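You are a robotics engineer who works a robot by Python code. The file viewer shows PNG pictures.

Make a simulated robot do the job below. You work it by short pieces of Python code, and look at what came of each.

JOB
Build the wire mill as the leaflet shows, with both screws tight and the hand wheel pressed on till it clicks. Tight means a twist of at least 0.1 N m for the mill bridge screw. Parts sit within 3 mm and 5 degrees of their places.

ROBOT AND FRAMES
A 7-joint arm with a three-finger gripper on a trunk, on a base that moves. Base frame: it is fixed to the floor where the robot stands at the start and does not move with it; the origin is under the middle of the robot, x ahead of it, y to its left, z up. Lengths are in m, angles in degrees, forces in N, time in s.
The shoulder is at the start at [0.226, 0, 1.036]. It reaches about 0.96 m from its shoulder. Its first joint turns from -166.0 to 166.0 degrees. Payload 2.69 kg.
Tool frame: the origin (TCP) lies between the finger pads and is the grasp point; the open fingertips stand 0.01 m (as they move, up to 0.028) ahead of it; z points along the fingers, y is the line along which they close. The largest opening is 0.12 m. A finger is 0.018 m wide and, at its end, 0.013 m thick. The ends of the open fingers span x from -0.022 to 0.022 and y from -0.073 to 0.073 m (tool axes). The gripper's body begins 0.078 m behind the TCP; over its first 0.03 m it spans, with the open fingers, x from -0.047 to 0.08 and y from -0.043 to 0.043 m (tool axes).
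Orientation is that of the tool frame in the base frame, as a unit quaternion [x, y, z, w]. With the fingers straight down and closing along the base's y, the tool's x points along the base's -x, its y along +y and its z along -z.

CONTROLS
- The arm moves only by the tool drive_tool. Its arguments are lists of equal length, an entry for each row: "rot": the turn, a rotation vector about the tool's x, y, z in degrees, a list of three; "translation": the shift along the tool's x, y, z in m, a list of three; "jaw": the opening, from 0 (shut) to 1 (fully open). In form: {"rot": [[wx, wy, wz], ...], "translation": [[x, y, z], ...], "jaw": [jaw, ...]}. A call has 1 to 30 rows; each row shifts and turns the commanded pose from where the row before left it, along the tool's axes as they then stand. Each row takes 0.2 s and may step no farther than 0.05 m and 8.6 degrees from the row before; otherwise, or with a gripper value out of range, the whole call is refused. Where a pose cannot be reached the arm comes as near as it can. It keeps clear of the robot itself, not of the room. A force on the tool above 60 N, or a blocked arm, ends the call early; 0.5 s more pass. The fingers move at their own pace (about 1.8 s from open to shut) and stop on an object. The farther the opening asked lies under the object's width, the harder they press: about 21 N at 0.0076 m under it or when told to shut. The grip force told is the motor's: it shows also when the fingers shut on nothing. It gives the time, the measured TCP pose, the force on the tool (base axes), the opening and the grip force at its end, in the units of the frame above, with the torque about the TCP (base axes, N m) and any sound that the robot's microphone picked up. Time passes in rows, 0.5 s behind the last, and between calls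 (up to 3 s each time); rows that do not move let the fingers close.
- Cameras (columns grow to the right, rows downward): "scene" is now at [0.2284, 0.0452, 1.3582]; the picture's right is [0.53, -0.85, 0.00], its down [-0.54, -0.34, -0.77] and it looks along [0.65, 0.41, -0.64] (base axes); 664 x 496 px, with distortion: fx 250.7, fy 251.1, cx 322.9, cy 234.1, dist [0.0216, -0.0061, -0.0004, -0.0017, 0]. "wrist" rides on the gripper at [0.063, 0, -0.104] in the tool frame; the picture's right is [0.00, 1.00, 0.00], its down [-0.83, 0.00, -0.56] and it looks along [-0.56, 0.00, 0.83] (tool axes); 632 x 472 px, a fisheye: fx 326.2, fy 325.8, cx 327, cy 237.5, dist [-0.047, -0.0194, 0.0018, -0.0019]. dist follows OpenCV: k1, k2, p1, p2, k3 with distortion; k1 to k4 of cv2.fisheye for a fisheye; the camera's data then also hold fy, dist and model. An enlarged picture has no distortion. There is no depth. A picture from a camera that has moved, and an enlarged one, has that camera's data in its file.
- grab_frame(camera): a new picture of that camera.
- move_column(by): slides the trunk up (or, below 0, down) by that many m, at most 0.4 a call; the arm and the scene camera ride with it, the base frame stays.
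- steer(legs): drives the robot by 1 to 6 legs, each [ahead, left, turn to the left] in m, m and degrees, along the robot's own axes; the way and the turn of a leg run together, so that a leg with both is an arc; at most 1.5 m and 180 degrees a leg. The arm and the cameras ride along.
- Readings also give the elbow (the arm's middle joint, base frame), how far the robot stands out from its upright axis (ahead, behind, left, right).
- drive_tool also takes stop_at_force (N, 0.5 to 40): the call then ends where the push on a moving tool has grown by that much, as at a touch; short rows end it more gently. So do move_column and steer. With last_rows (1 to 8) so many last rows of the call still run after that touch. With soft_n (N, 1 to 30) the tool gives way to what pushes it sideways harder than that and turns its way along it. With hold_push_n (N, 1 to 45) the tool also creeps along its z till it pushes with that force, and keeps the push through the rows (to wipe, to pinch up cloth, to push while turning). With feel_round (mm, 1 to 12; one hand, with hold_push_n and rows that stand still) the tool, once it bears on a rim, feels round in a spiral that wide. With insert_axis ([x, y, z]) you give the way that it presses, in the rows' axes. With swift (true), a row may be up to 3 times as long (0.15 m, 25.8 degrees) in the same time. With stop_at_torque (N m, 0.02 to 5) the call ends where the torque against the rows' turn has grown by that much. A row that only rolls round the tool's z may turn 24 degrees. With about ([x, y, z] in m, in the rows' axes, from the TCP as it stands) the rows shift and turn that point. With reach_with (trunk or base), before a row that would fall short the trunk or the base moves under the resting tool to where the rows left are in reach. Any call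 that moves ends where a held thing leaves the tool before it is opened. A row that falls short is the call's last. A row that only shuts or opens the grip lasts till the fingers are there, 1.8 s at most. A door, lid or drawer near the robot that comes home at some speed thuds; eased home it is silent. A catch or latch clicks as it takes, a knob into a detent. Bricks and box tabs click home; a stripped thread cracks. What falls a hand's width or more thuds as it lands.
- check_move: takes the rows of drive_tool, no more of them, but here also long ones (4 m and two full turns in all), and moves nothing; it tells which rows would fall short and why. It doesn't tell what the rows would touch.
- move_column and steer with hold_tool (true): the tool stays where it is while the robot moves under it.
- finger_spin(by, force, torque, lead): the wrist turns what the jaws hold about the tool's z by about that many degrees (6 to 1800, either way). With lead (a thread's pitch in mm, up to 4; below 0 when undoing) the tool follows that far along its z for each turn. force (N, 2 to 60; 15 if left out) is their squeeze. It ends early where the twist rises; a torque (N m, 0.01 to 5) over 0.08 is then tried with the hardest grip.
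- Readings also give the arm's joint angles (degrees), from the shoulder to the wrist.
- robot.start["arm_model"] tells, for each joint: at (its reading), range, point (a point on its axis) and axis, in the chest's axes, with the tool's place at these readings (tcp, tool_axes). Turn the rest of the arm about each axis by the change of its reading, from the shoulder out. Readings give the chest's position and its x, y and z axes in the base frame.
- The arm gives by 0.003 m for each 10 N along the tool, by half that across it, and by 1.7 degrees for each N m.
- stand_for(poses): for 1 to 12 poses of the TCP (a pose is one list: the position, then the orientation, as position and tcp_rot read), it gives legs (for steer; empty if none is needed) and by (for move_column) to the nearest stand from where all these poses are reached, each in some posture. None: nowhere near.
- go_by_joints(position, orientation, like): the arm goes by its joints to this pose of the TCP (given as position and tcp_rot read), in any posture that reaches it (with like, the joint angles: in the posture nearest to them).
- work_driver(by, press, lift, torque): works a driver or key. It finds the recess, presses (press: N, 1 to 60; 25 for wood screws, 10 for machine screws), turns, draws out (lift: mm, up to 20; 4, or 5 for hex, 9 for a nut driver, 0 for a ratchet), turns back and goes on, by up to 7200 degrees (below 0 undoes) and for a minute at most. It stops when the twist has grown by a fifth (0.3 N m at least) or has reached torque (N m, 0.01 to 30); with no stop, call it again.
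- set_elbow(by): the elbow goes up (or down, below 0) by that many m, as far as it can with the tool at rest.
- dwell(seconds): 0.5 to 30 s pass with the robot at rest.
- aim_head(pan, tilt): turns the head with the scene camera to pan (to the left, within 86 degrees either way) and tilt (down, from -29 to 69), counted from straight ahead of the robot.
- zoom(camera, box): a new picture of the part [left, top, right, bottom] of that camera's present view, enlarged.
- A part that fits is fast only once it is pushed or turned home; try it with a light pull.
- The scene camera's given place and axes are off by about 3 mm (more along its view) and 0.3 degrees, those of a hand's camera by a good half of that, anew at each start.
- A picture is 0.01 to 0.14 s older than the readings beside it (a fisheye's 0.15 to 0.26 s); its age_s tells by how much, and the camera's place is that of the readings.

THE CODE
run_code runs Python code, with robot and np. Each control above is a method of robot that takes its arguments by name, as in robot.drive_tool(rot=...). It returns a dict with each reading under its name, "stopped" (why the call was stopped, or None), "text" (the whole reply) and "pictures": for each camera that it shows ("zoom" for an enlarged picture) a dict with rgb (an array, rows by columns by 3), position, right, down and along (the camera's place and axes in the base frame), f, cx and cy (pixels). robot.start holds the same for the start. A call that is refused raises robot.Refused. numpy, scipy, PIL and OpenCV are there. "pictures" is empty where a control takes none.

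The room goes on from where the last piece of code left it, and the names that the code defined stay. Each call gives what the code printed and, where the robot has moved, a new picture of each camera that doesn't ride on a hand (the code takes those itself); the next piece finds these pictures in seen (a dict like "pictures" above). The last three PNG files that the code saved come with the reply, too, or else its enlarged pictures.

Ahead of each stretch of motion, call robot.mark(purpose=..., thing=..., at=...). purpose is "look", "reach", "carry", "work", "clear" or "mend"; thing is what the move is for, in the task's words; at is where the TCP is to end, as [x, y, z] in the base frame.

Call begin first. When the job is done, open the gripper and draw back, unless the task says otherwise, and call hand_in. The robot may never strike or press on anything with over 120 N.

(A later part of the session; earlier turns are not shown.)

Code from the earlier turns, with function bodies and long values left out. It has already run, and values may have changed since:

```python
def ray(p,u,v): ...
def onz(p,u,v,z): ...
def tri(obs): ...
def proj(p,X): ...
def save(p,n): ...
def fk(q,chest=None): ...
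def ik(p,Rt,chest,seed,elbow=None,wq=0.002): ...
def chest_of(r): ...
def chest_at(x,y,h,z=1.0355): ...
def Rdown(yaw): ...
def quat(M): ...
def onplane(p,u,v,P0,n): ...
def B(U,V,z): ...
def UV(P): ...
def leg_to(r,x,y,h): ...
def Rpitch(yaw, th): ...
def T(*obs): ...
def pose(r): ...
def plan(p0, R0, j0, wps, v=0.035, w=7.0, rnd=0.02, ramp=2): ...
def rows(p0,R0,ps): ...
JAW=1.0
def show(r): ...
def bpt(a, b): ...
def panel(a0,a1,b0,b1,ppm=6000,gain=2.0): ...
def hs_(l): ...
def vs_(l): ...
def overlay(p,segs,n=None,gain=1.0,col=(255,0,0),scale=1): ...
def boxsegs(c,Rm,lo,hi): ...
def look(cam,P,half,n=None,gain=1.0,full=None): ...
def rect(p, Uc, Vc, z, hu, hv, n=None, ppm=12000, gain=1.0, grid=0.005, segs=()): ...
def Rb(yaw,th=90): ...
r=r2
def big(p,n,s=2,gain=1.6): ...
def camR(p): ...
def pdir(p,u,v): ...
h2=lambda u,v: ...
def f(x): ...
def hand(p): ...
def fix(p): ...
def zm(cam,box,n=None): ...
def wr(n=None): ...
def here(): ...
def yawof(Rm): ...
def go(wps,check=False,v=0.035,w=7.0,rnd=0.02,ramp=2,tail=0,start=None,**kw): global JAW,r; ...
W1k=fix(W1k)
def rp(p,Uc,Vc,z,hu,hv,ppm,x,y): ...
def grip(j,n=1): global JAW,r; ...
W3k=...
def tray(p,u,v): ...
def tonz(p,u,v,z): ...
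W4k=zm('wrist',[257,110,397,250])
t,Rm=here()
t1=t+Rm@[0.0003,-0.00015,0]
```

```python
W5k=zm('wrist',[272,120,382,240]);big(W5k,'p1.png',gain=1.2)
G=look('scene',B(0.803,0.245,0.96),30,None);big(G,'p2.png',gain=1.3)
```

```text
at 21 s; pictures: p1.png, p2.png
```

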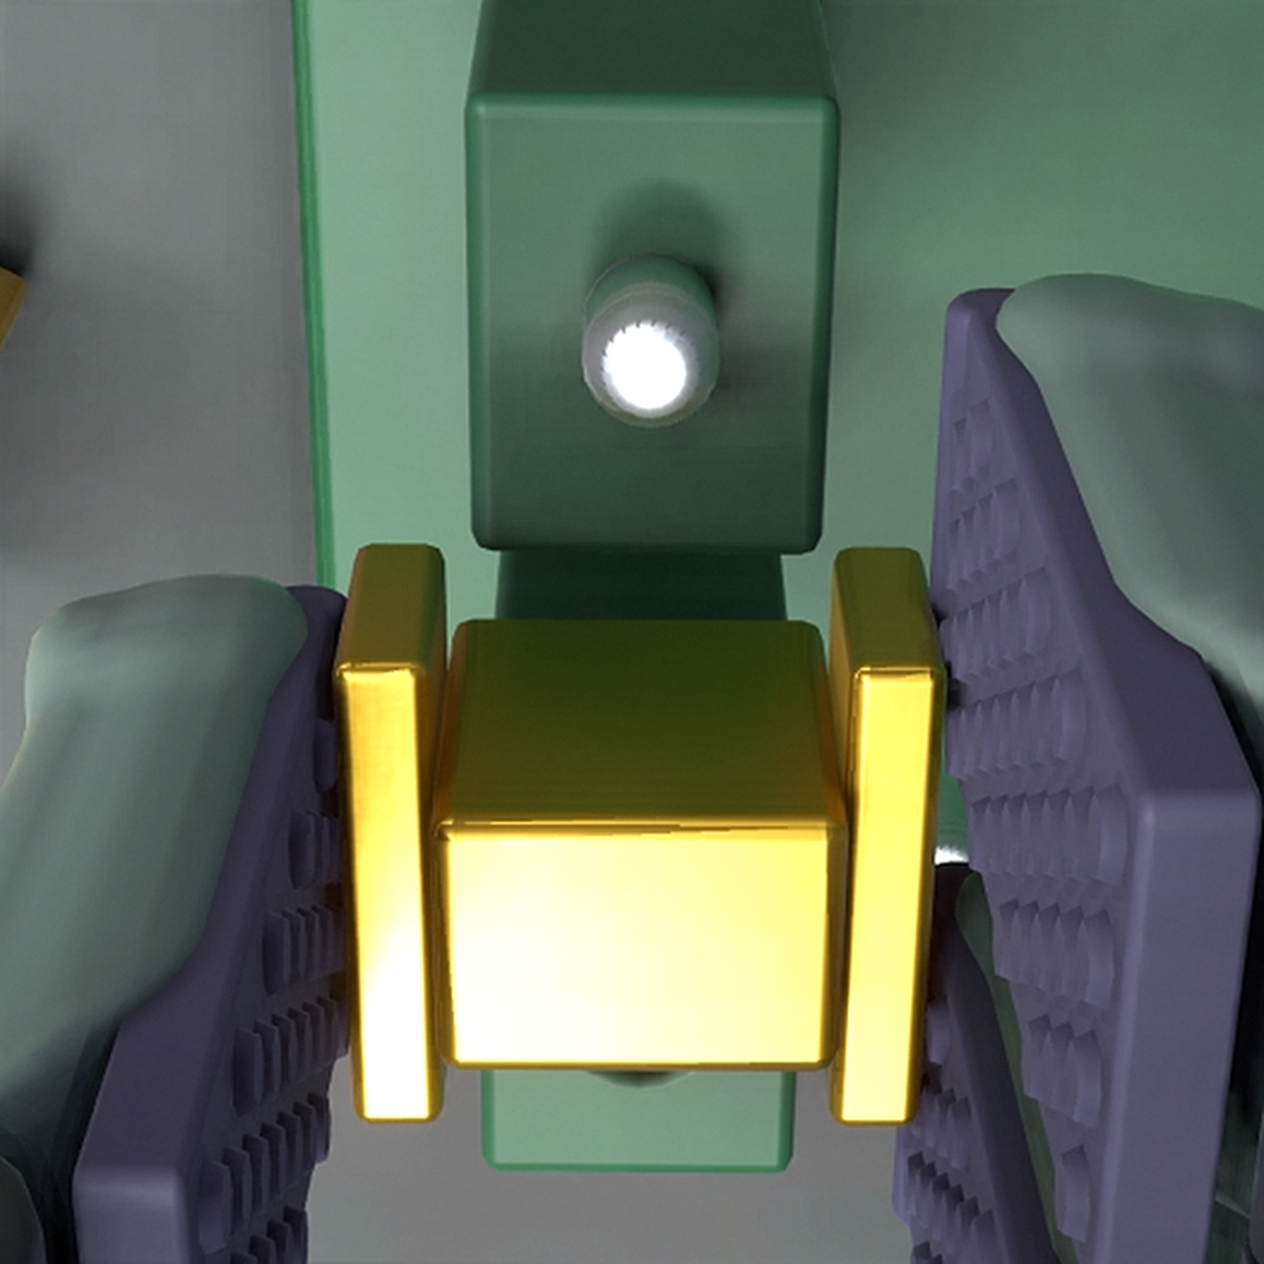

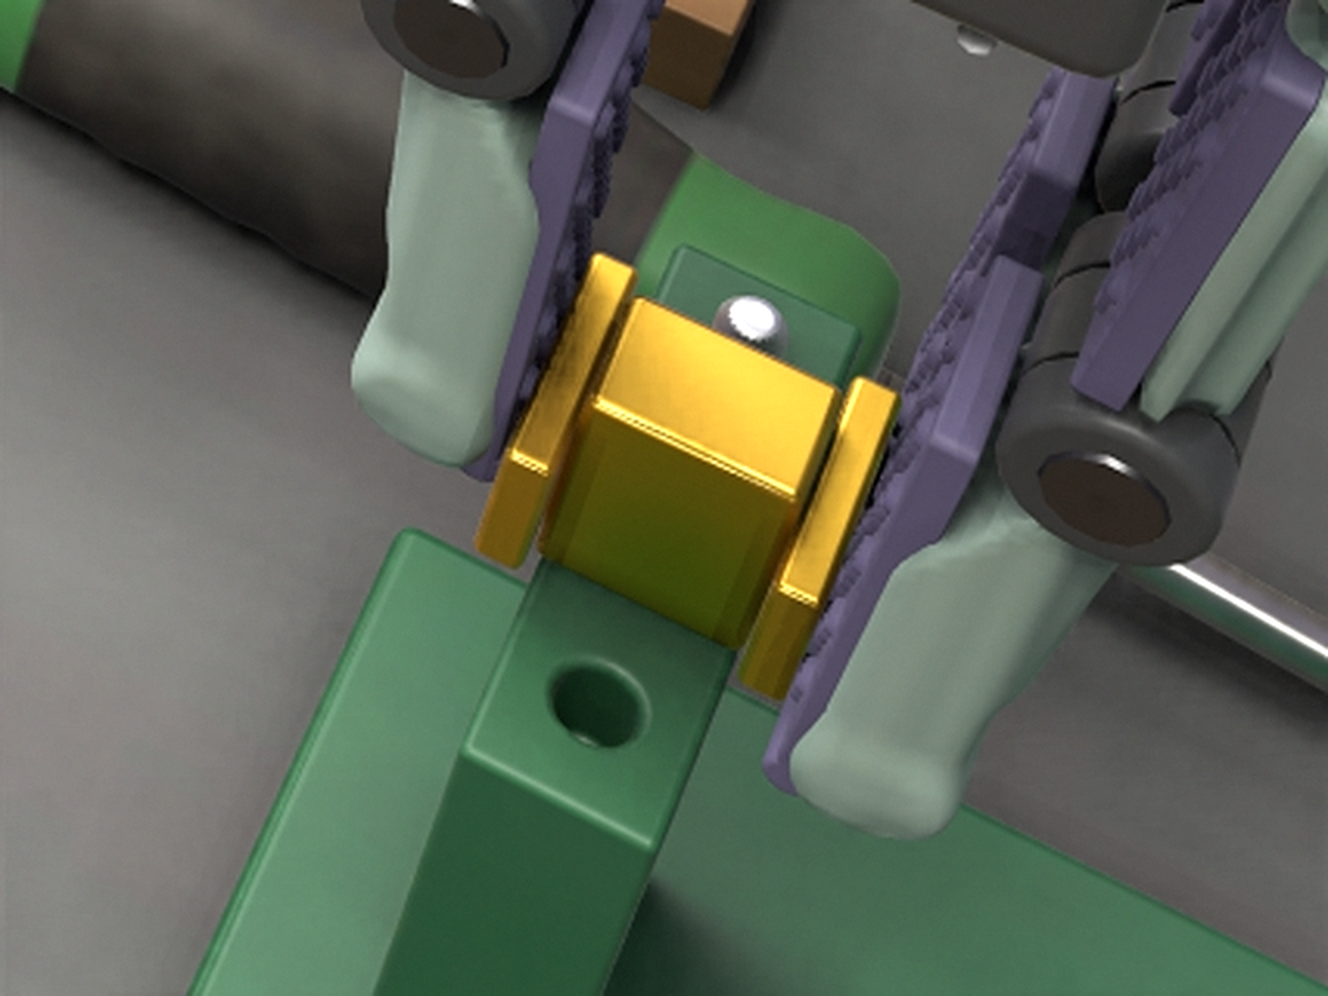

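```python
for z in (0.0315,0.0325,0.0335):
    X=np.array([tonz(W5k,*h2(*q),z) for q in [(466,94),(841,97),(823,555),(472,551),(482,1171),(792,1172)]]);print((X*1000).round(2).tolist(),'len',(X[0,0]-X[4,0])*1000,'mid',(X[0]+X[1]+X[4]+X[5])/4*1000)
for nm,z,pts in (('core bot',0.0315,[(454,619),(822,622)]),('core top',0.0115,[(436,821),(848,824),(838,1070),(442,1068)])):
    X=np.array([tonz(W5k,*h2(*q),z) for q in pts]);print(nm,(X*1000).round(2).tolist(),X.mean(0)*1000)
```

```text
[[27.64, -7.28, 31.5], [27.62, 8.06, 31.5], [7.88, 8.09, 31.5], [7.96, -7.46, 31.5], [-24.61, -7.66, 31.5], [-24.57, 7.81, 31.5]] len 52.255307113952234 mid [ 1.5217  0.2319 31.5   ]
[[27.39, -7.33, 32.5], [27.37, 8.13, 32.5], [7.48, 8.16, 32.5], [7.56, -7.51, 32.5], [-25.25, -7.71, 32.5], [-25.21, 7.87, 32.5]] len 52.64020308165443 mid [ 1.0758  0.238  32.5   ]
[[27.14, -7.38, 33.5], [27.11, 8.19, 33.5], [7.08, 8.22, 33.5], [7.17, -7.56, 33.5], [-25.89, -7.77, 33.5], [-25.84, 7.94, 33.5]] len 53.0250990493566 mid [ 0.6299  0.244  33.5   ]
core bot [[4.75, -8.34, 31.5], [4.71, 8.17, 31.5]] [ 4.7285 -0.0822 31.5   ]
core top [[4.63, -8.12, 11.5], [4.61, 8.25, 11.5], [-6.75, 8.32, 11.5], [-6.76, -8.19, 11.5]] [-1.0689  0.0652 11.5   ]
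at 21 s; pictures: none, as the robot has not moved
```

```python
def nudge(d,rot=(0,0,0),n=2,jaw=None,**kw):
    # small step in the tool's axes
    global r,JAW
    j=JAW if jaw is None else jaw
    r=robot.drive_tool(rot=[(np.array(rot)/n).tolist()]*n,translation=[(np.array(d)/n).tolist()]*n,jaw=[j]*n,**kw);JAW=j;show(r)
    t,Rm=here();print('   cam-tcp',UV(t),round(yawof(Rm),2),Rm[:,2])
nudge([0.002,0.00025,-0.0003])
W5k=zm('wrist',[272,120,382,240]);big(W5k,'p1.png',gain=1.2)
G=look('scene',B(0.803,0.245,0.96),30,'p2.png',gain=1.3)
```

```text
t 22.1 UVz [0.8016 0.239  0.9901] yaw -0.1 z [-0.004 -0.002 -1.   ] F [0.0, 0.6, -0.9] T [0.01, 0.0, 0.03] w 0.0255 20.9 q [63.5, 105.6, -59.8, 134.3, -57.3, 99.3, 77.9] elb [ 0.699 -0.1    1.151] stop None
    ["joints allow a turn about the tool's z of: [60.0, -260.0]"]
   cam-tcp [0.8015 0.2392 0.9889] -0.11 [-0.0032 -0.0019 -1.    ]
at 22 s; pictures: scene, p1.png, p2.png
```

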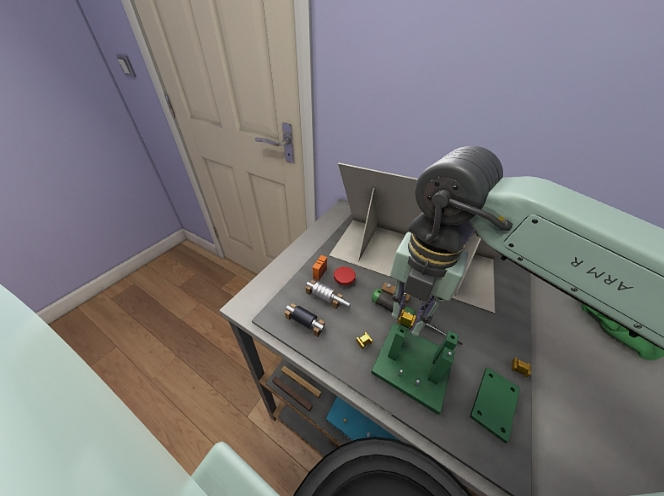

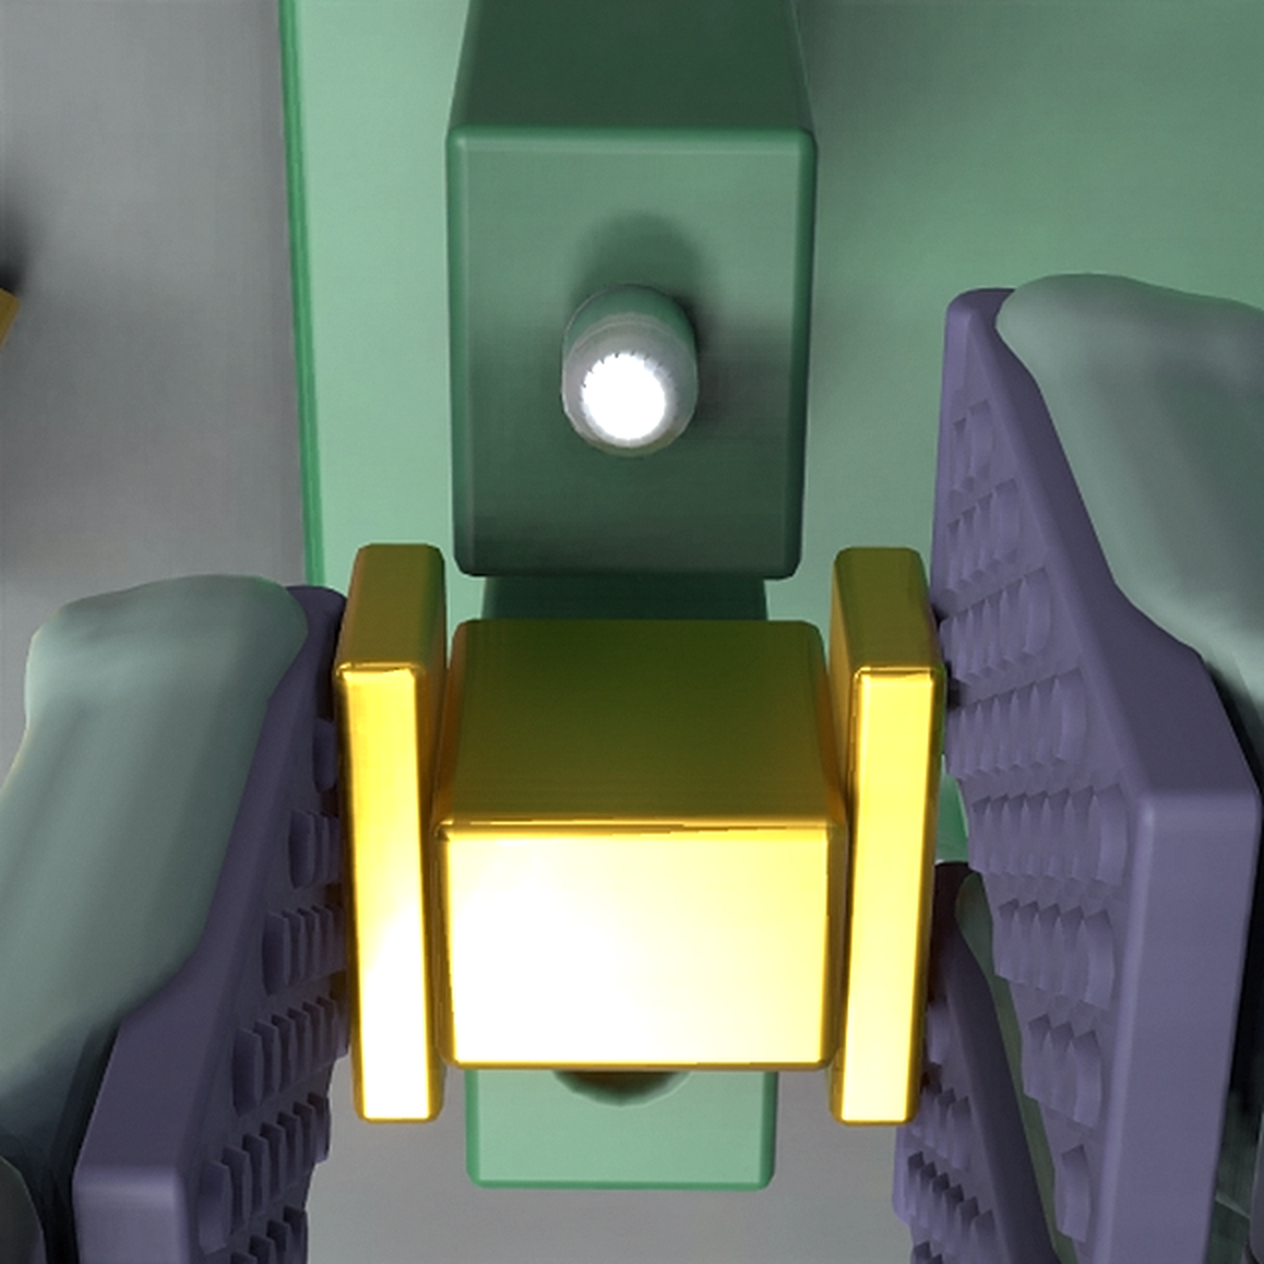

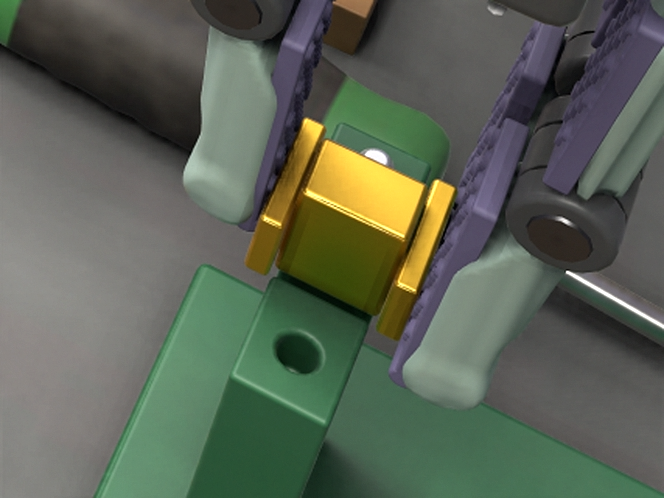

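```python
for z in (0.0335,0.0345):
    X=np.array([tonz(W5k,*h2(*q),z) for q in [(446,127),(819,129),(802,580),(454,576),(467,1189),(774,1190)]]);print((X*1000).round(2).tolist(),'len',(X[0,0]-X[4,0])*1000,'mid',(X[0]+X[1]+X[4]+X[5])/4*1000)
t,Rm=here();t1=t+Rm@[0.0,-0.0004,0]
go([(t1+[0,0,-0.002],Rm,0),(np.r_[t1[:2],0.894],Rm,0)],v=0.005,rnd=0,ramp=2,stop_at_force=4)
W5k=zm('wrist',[257,110,397,250],'p1.png');G=look('scene',B(0.803,0.245,0.92),56,'p2.png',gain=1.3)
```

```text
[[25.79, -8.25, 33.5], [25.81, 7.33, 33.5], [5.88, 7.32, 33.5], [5.97, -8.4, 33.5], [-26.98, -8.55, 33.5], [-26.94, 7.06, 33.5]] len 52.7708758622097 mid [-0.5778 -0.6038 33.5   ]
[[25.53, -8.3, 34.5], [25.55, 7.38, 34.5], [5.47, 7.38, 34.5], [5.57, -8.46, 34.5], [-27.62, -8.61, 34.5], [-27.58, 7.11, 34.5]] len 53.153926487208466 mid [-1.0324 -0.6039 34.5   ]
t 23.4 UVz [0.8012 0.2405 0.9845] yaw -0.1 z [-0.004 -0.002 -1.   ] F [-0.2, 0.4, -0.4] T [-0.01, -0.01, -0.02] w 0.0255 20.3 q [63.5, 105.4, -60.6, 134.9, -57.9, 98.6, 78.1] elb [ 0.701 -0.099  1.149] stop stopped in row 4: the force on the tool changed by as much as was asked; the commanded pose now lies on the row's line, as far along as the tool got
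    ["joints allow a turn about the tool's z of: [60.0, -260.0]", "stopped in row 4: the force on the tool changed by as much as was asked; the commanded pose now lies on the row's line, as far along as the tool got"]
   cam-tcp [0.8008 0.2398 0.9834] err mm [-0.6902  0.1405 89.3724] rot err [ 0.01 -0.07  0.01]
at 23 s; pictures: scene, p1.png, p2.png
```

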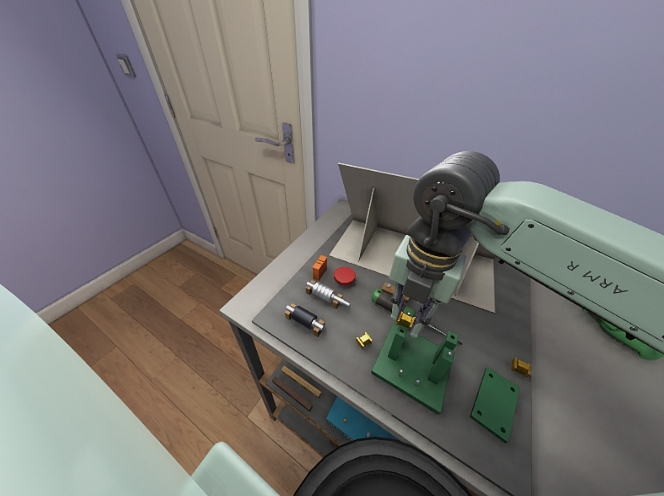

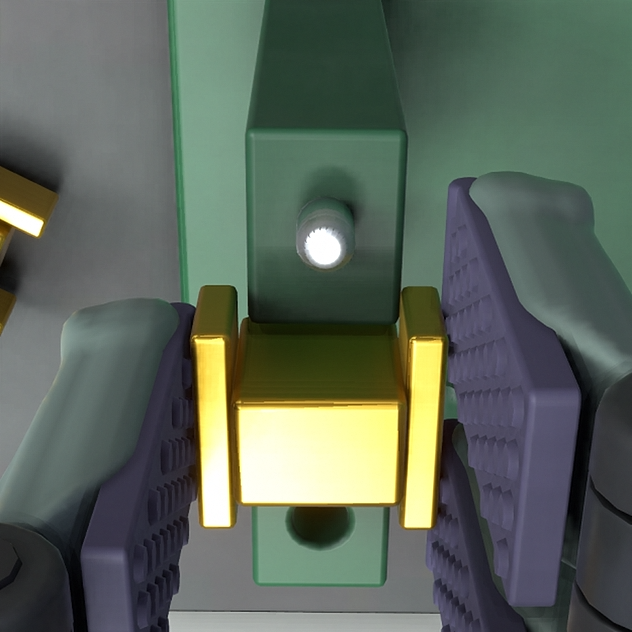

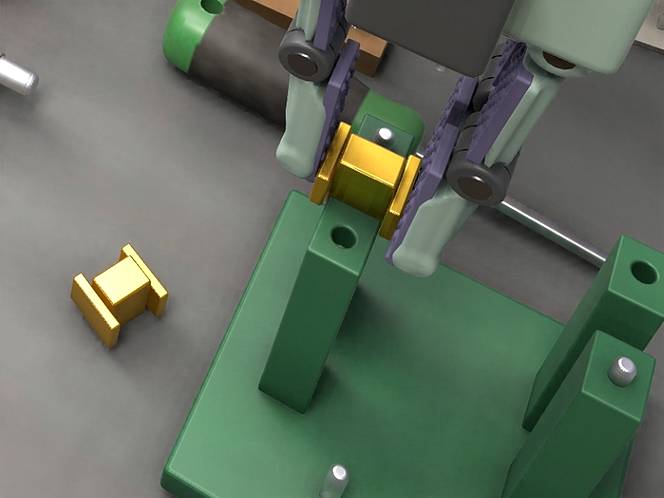

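```python
for z in (0.028,0.029):
    X=np.array([tonz(W5k,*q,z) for q in [(246,128),(408.5,129),(400,320),(248.5,318),(252.5,585.5),(387,586.5)]]);print((X*1000).round(2).tolist(),'len',(X[0,0]-X[4,0])*1000,'mid',(X[0]+X[1]+X[4]+X[5])/4*1000)
a=zm('wrist',[287,150,367,230]);big(a,'p1.png',gain=1.5)
```

```text
[[25.49, -7.17, 28.0], [25.49, 8.43, 28.0], [5.92, 8.4, 28.0], [6.04, -7.35, 28.0], [-27.53, -7.6, 28.0], [-27.57, 8.23, 28.0]] len 53.016868260954546 mid [-1.0277  0.4723 28.    ]
[[25.21, -7.22, 29.0], [25.22, 8.49, 29.0], [5.5, 8.47, 29.0], [5.62, -7.4, 29.0], [-28.21, -7.65, 29.0], [-28.24, 8.3, 29.0]] len 53.41770722888471 mid [-1.5046  0.4804 29.    ]
at 23 s; pictures: p1.png
```

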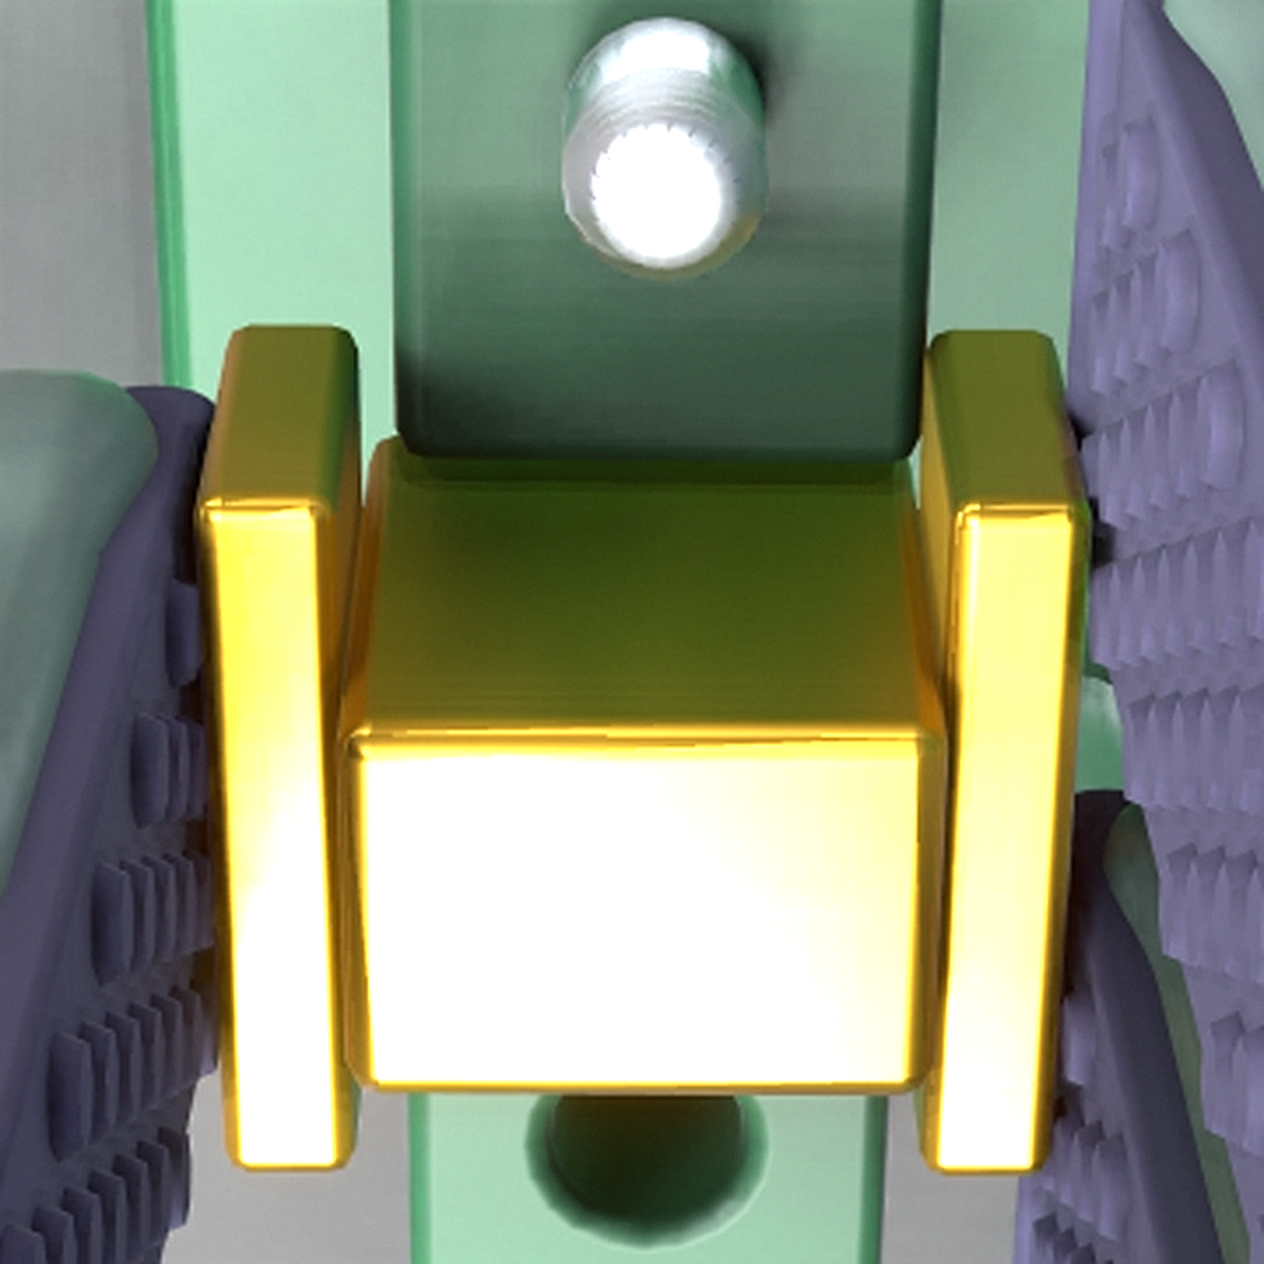

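```python
def slide(dxy,depth,F=4,step=0.005,first=0.0003,lead=(0.001,0.002,0.003),**kw):
    # shift in the tool's x,y, then go straight down (true vertical)
    global r
    t,Rm=here();dn=Rm.T@[0,0,-1.]
    tr=[(np.array([dxy[0],dxy[1],0])+dn*first).tolist()];left=depth-first
    for s_ in list(lead)+[step]*40:
        if left<=1e-6: break
        s_=min(s_,left);tr.append((dn*s_).tolist());left-=s_
    r=robot.drive_tool(rot=[[0,0,0]]*len(tr),translation=tr,jaw=[JAW]*len(tr),stop_at_force=F,**kw);show(r)
    t,Rm=here();print('   cam-tcp',UV(t),round(yawof(Rm),2),Rm[:,2])
slide([0,0.0006],0.091,first=0)
W5k=zm('wrist',[257,110,397,250],'p1.png');G=look('scene',B(0.803,0.245,0.92),56,'p2.png',gain=1.3)
```

```text
t 28.2 UVz [0.8007 0.2395 0.9009] yaw -0.1 z [-0.002 -0.    -1.   ] F [1.0, 0.2, 1.4] T [0.0, -0.06, -0.03] w 0.0255 20.7 q [64.1, 100.8, -73.1, 141.5, -70.0, 91.8, 79.5] elb [ 0.705 -0.108  1.111] stop stopped in row 21: the force on the tool changed by as much as was asked; the commanded pose now lies on the row's line, as far along as the tool got
    ["joints allow a turn about the tool's z of: [100.0, -250.0]", "stopped in row 21: the force on the tool changed by as much as was asked; the commanded pose now lies on the row's line, as far along as the tool got"]
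   cam-tcp [0.8007 0.2394 0.9001] -0.06 [-0.0017 -0.0016 -1.    ]
at 28 s; pictures: scene, p1.png, p2.png
```

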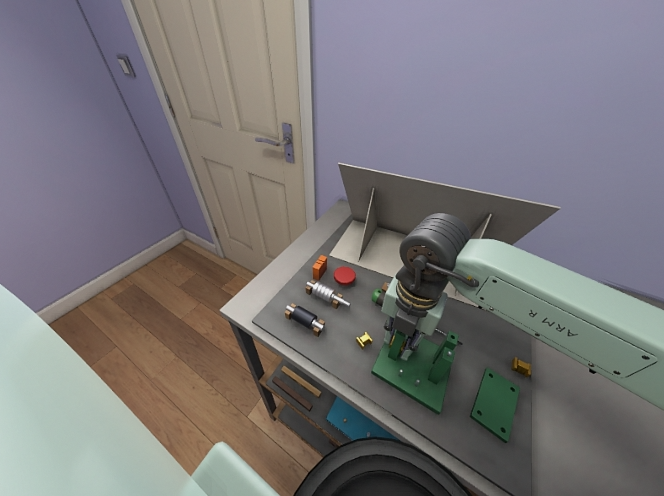

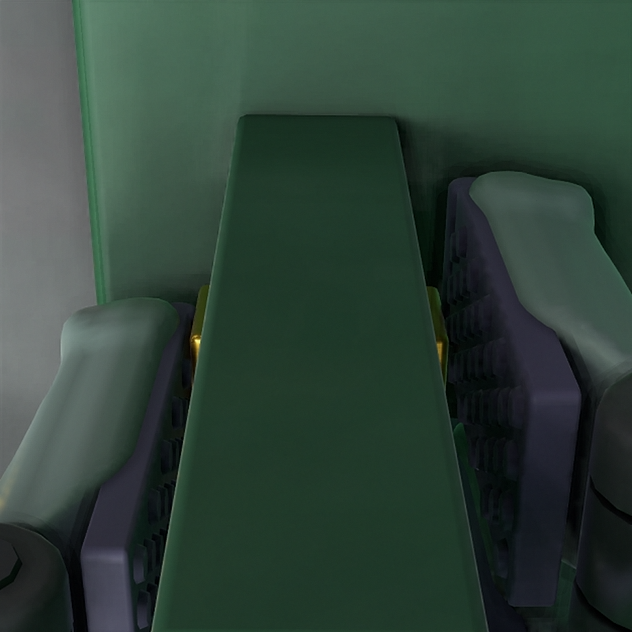

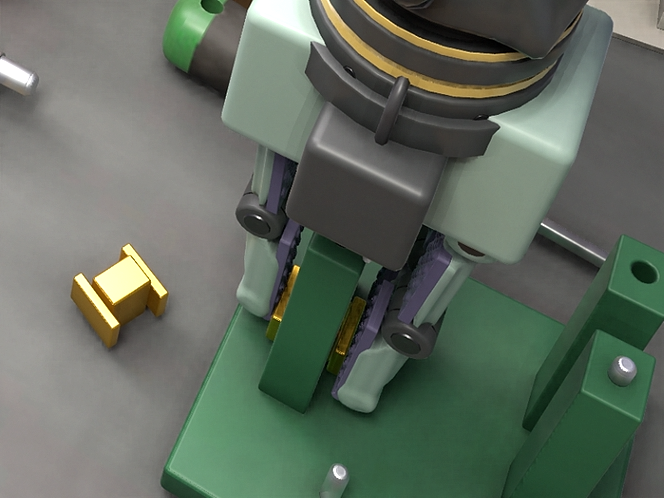

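```python
for z in (0.0315,0.0335):
    print([(tonz(W5k,*q,z)*1000).round(2).tolist() for q in [(239.5,115),(399.5,116.5)]])
W6=wr();a=look('wrist',B(0.78,0.30,0.865),50,full=W6);rect(a,0.78,0.301,0.873,0.022,0.025,'p1.png',ppm=16000)
rect(W1k,0.78,0.301,0.873,0.022,0.025,'p2.png',ppm=16000)
```

```text
[[25.77, -7.95, 31.5], [25.73, 7.73, 31.5]]
[[25.24, -8.06, 33.5], [25.19, 7.85, 33.5]]
at 28 s; pictures: p1.png, p2.png
```

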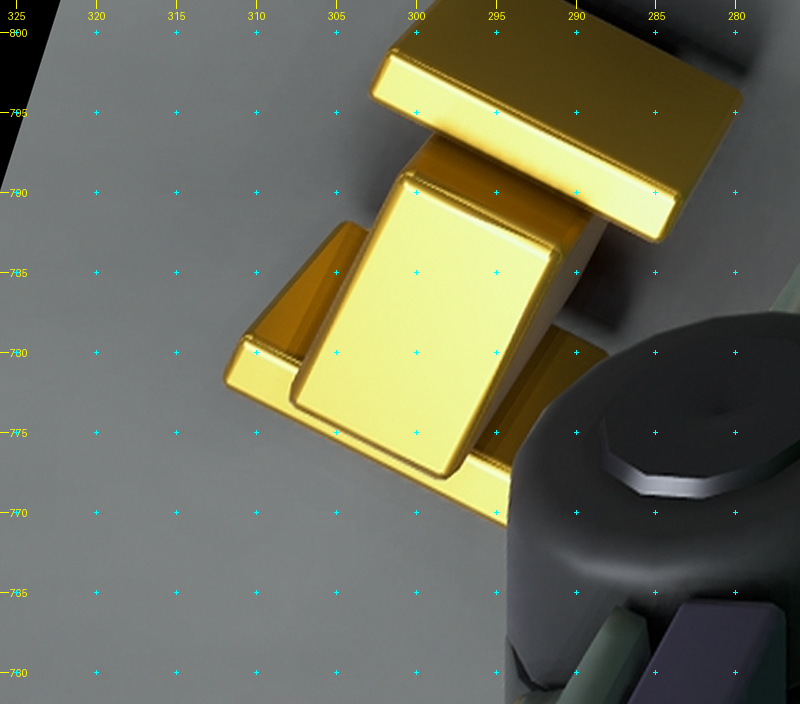

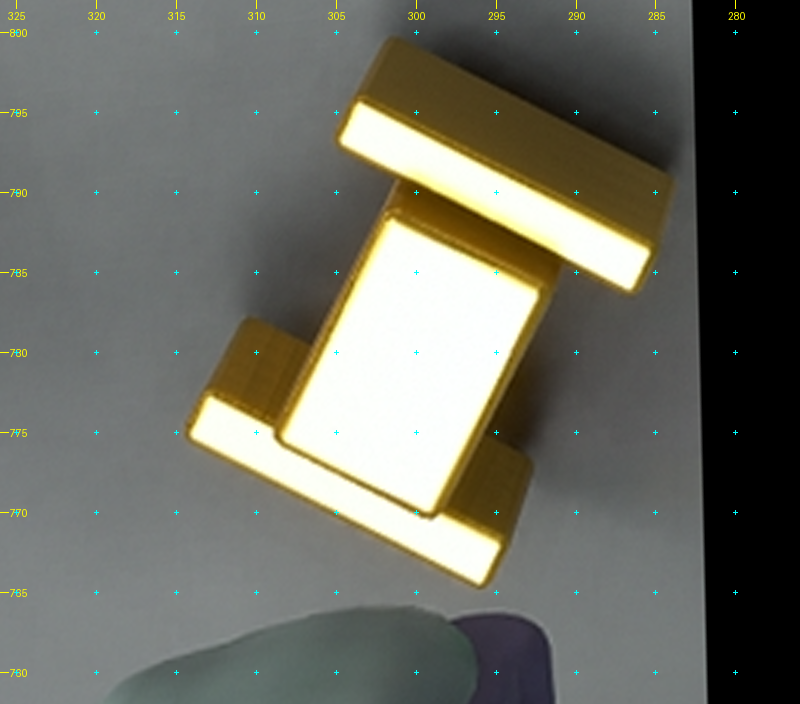

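```python
t,Rm=here();u_=UV(t)
robot.mark(purpose='clear',thing='first lower bearing block',at=B(u_[0],u_[1],1.0).tolist())
grip(0.29)
robot.mark(purpose='reach',thing='second lower bearing block',at=B(0.7815,0.2995,0.8845).tolist())
Ra=Rb(63.5)
go([(B(u_[0],u_[1],1.003),Rm,0.29),(B(0.785,0.305,1.005),Rb(50),0.27),(B(0.7815,0.302,0.96),Ra,0.27),(B(0.7815,0.2995,0.915),Ra,0.27)],v=0.03,rnd=0.008)
W2=wr('p1.png')
W2k=look('wrist',B(0.7815,0.2995,0.865),60,full=W2)
rect(W2k,0.7815,0.2995,0.873,0.022,0.025,'p2.png',ppm=16000)
```

```text
t 28.8 UVz [0.7994 0.2394 0.901 ] yaw -0.1 z [-0.002 -0.    -1.   ] F [0.2, -0.5, -0.1] T [0.02, 0.0, 0.03] w 0.0345 0.0 q [64.1, 100.9, -73.0, 141.8, -69.9, 91.8, 79.7] elb [ 0.702 -0.106  1.114] stop None
    ['mean force: [0.29, -0.2, 0.41]', "joints allow a turn about the tool's z of: [100.0, -250.0]"]
t 32.6 UVz [0.7841 0.2996 0.914 ] yaw 63.35 z [-0.002 -0.004 -1.   ] F [0.0, 1.0, 0.0] T [0.0, -0.02, 0.0] w 0.0325 0.0 q [50.9, 99.5, -70.1, 140.7, -68.3, 95.0, 29.2] elb [ 0.768 -0.061  1.107] stop None
    ["joints allow a turn about the tool's z of: [150.0, -200.0]"]
   cam-tcp [0.7829 0.2993 0.915 ] err mm [ 1.4369 -0.1592  0.0418] rot err [-0.13  0.23 -0.18]
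at 33 s; pictures: scene, p1.png, p2.png
```

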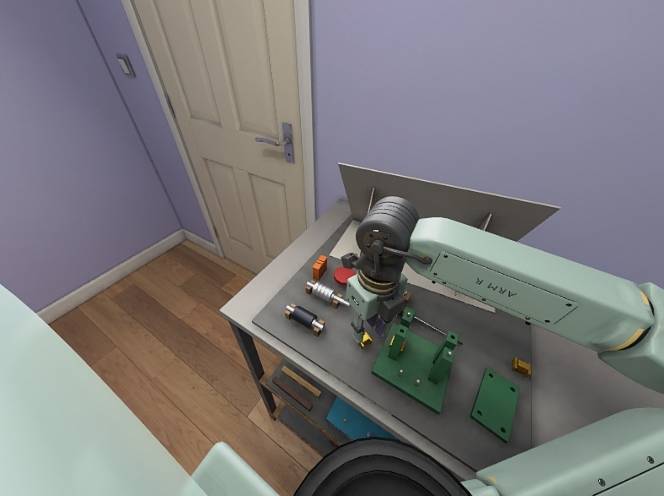

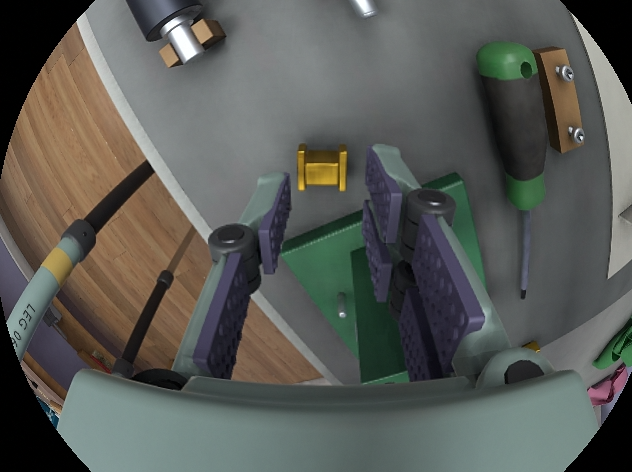

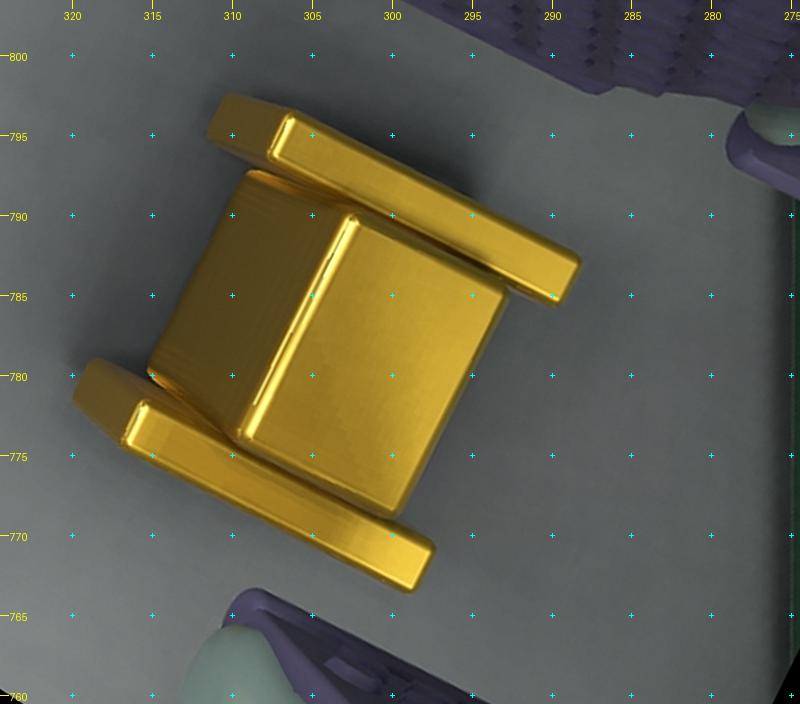

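```python
go([(B(0.7808,0.3012,0.903),Ra,0.27),(B(0.7808,0.3012,0.8845),Ra,0.27)],v=0.012,rnd=0.003,ramp=1,stop_at_force=6)
if not r['stopped']:
    grip(0.0)
    W3k=zm('wrist',[267,130,387,250])
    robot.mark(purpose='carry',thing='second lower bearing block',at=B(0.8005,0.1635,0.90).tolist())
    go([(B(0.781,0.305,0.96),Rb(58),0),(B(0.785,0.30,1.015),Rb(42),0),(B(0.80,0.18,1.018),Rb(0),0),(B(0.80,0.1635,1.008),Rb(0),0),(B(0.80,0.1635,0.993),Rb(0),0)],v=0.03,rnd=0.008)
    W4k=zm('wrist',[257,110,397,250]);big(W4k,'p1.png',gain=1.2)
```

```text
t 34.2 UVz [0.7801 0.2994 0.8828] yaw 63.99 z [ 0.  0. -1.] F [-0.4, 0.3, -0.6] T [0.0, 0.02, -0.01] w 0.0325 0.1 q [51.0, 97.8, -75.0, 143.1, -73.5, 92.7, 29.7] elb [ 0.769 -0.06   1.095] stop None
    ["joints allow a turn about the tool's z of: [150.0, -200.0]"]
   cam-tcp [0.7811 0.3005 0.8846] err mm [ 0.261  -0.6785  0.059 ] rot err [ 0.03 -0.14  0.27]
t 34.9 UVz [0.7801 0.2994 0.8826] yaw 63.99 z [ 0.  0. -1.] F [0.7, -0.1, 0.0] T [0.0, 0.0, 0.01] w 0.0253 20.4 q [51.0, 97.8, -75.0, 143.1, -73.5, 92.7, 29.7] elb [ 0.769 -0.06   1.095] stop None
    ['mean force: [0.09, -0.4, -0.06]', "joints allow a turn about the tool's z of: [150.0, -200.0]"]
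t 36.8 UVz [0.7858 0.297  1.0121] yaw 42.45 z [ 0.  0. -1.] F [-0.7, -0.3, 0.0] T [0.0, 0.01, -0.03] w 0.0002 16.6 q [53.3, 109.5, -57.9, 132.3, -53.7, 98.3, 45.0] elb [ 0.741 -0.053  1.174] stop stopped in row 8: the held thing left the tool; the commanded pose is now the measured one
    ["joints allow a turn about the tool's z of: [130.0, -220.0]", 'stopped in row 8: the held thing left the tool; the commanded pose is now the measured one']
   cam-tcp [0.7845 0.2977 1.0103] err mm [-15.4905 134.2244  17.3057] rot err [ 0.19  0.09 42.37]
at 37 s; pictures: scene, p1.png
```

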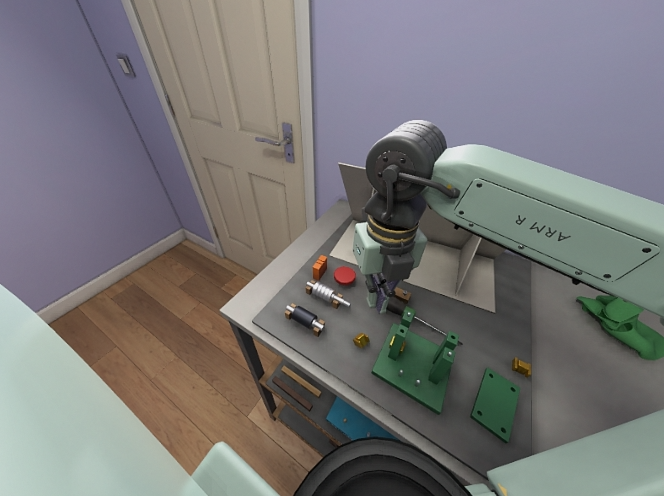

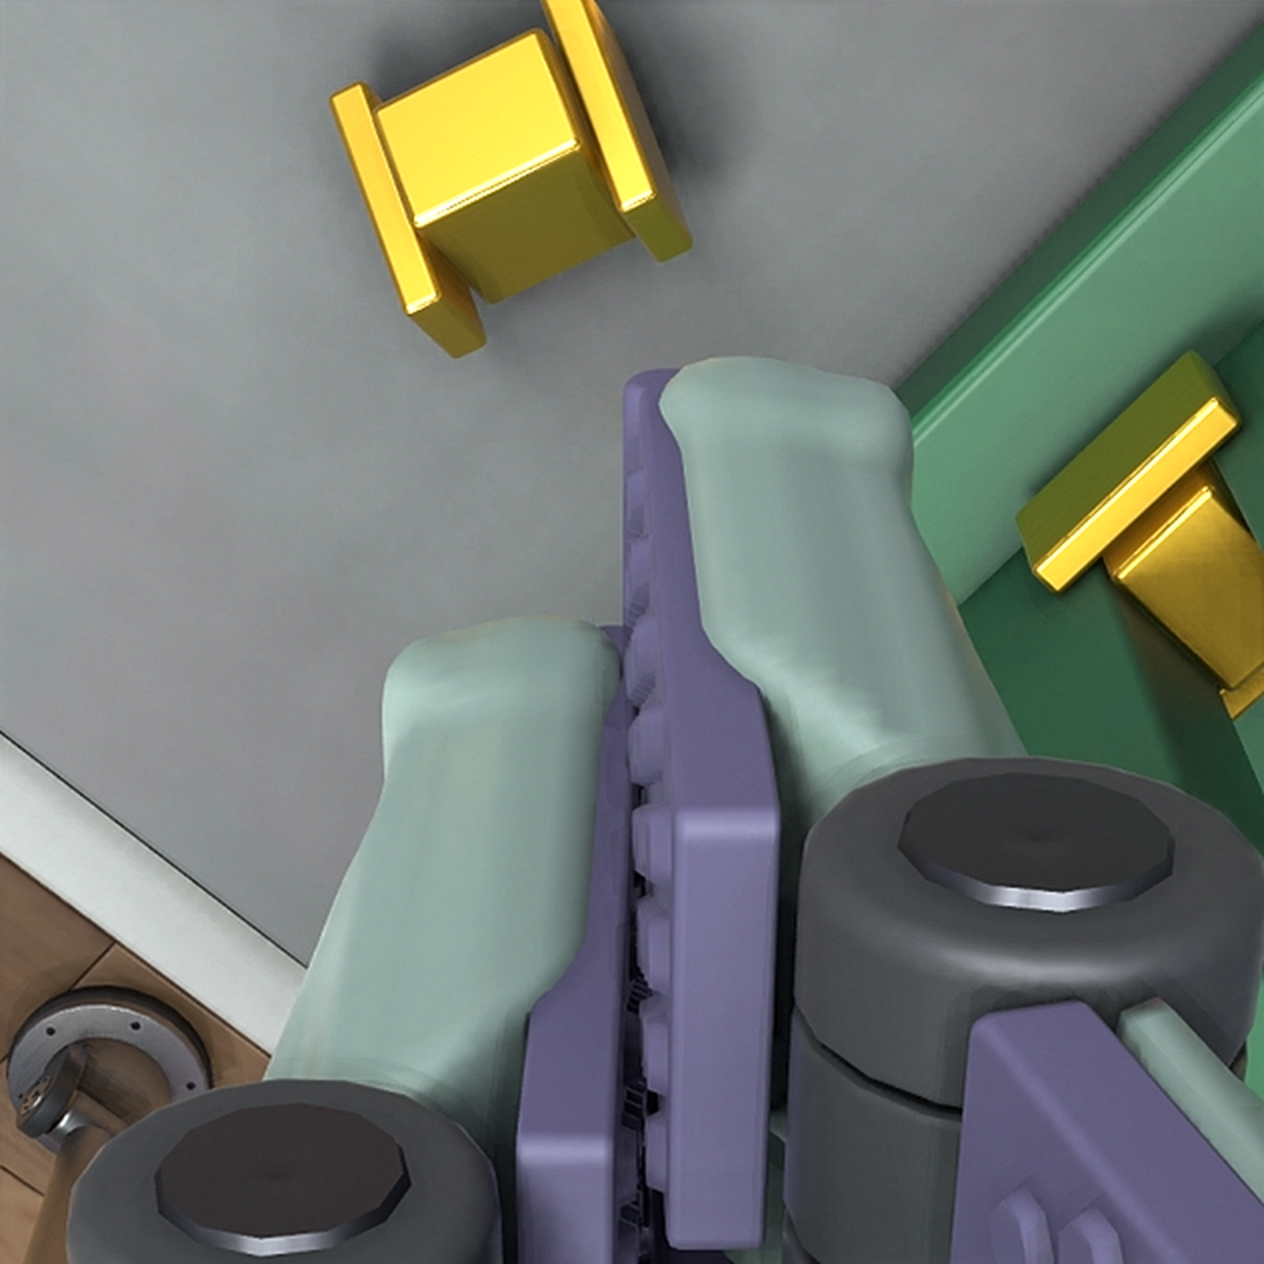

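```python
print(r['text'])
big(W3k,'p1.png',gain=1.2)
W7=wr();W7k=look('wrist',B(0.778,0.31,0.862),35,'p2.png',full=W7)
G=look('scene',B(0.783,0.313,0.862),25,'p3.png',gain=1.3)
```

```text
time_s: 36.8
position: [0.726, 0.4226, 1.0121]
tcp_rot: [0.899, 0.438, 0.0, 0.0]
contact_force: [-0.7, -0.3, 0.0]
torque: [0.0, 0.01, -0.03]
grip_width: 0.0002
grasp_force: 16.6
joint angles: [53.3, 109.5, -57.9, 132.3, -53.7, 98.3, 45.0]
elbow: [0.7397, 0.0697, 1.1736]
joints allow a turn about the tool's z of: [130.0, -220.0]
trunk travel left (down, up): [-0.613, 0.001]
robot x, y, heading: [0.255, 0.2403, 9.6]
stands out: [0.565, 0.306, 0.306, 0.315]
chest position: [0.3812, 0.2601, 1.0359]
chest axes: [[0.9862, 0.1657, 0.0002], [-0.1657, 0.9862, 0.0002], [-0.0002, -0.0002, 1.0]]
head pan, tilt: [32.0, 39.5]
stopped in row 8: the held thing left the tool; the commanded pose is now the measured one
at 37 s; pictures: p1.png, p2.png, p3.png
```

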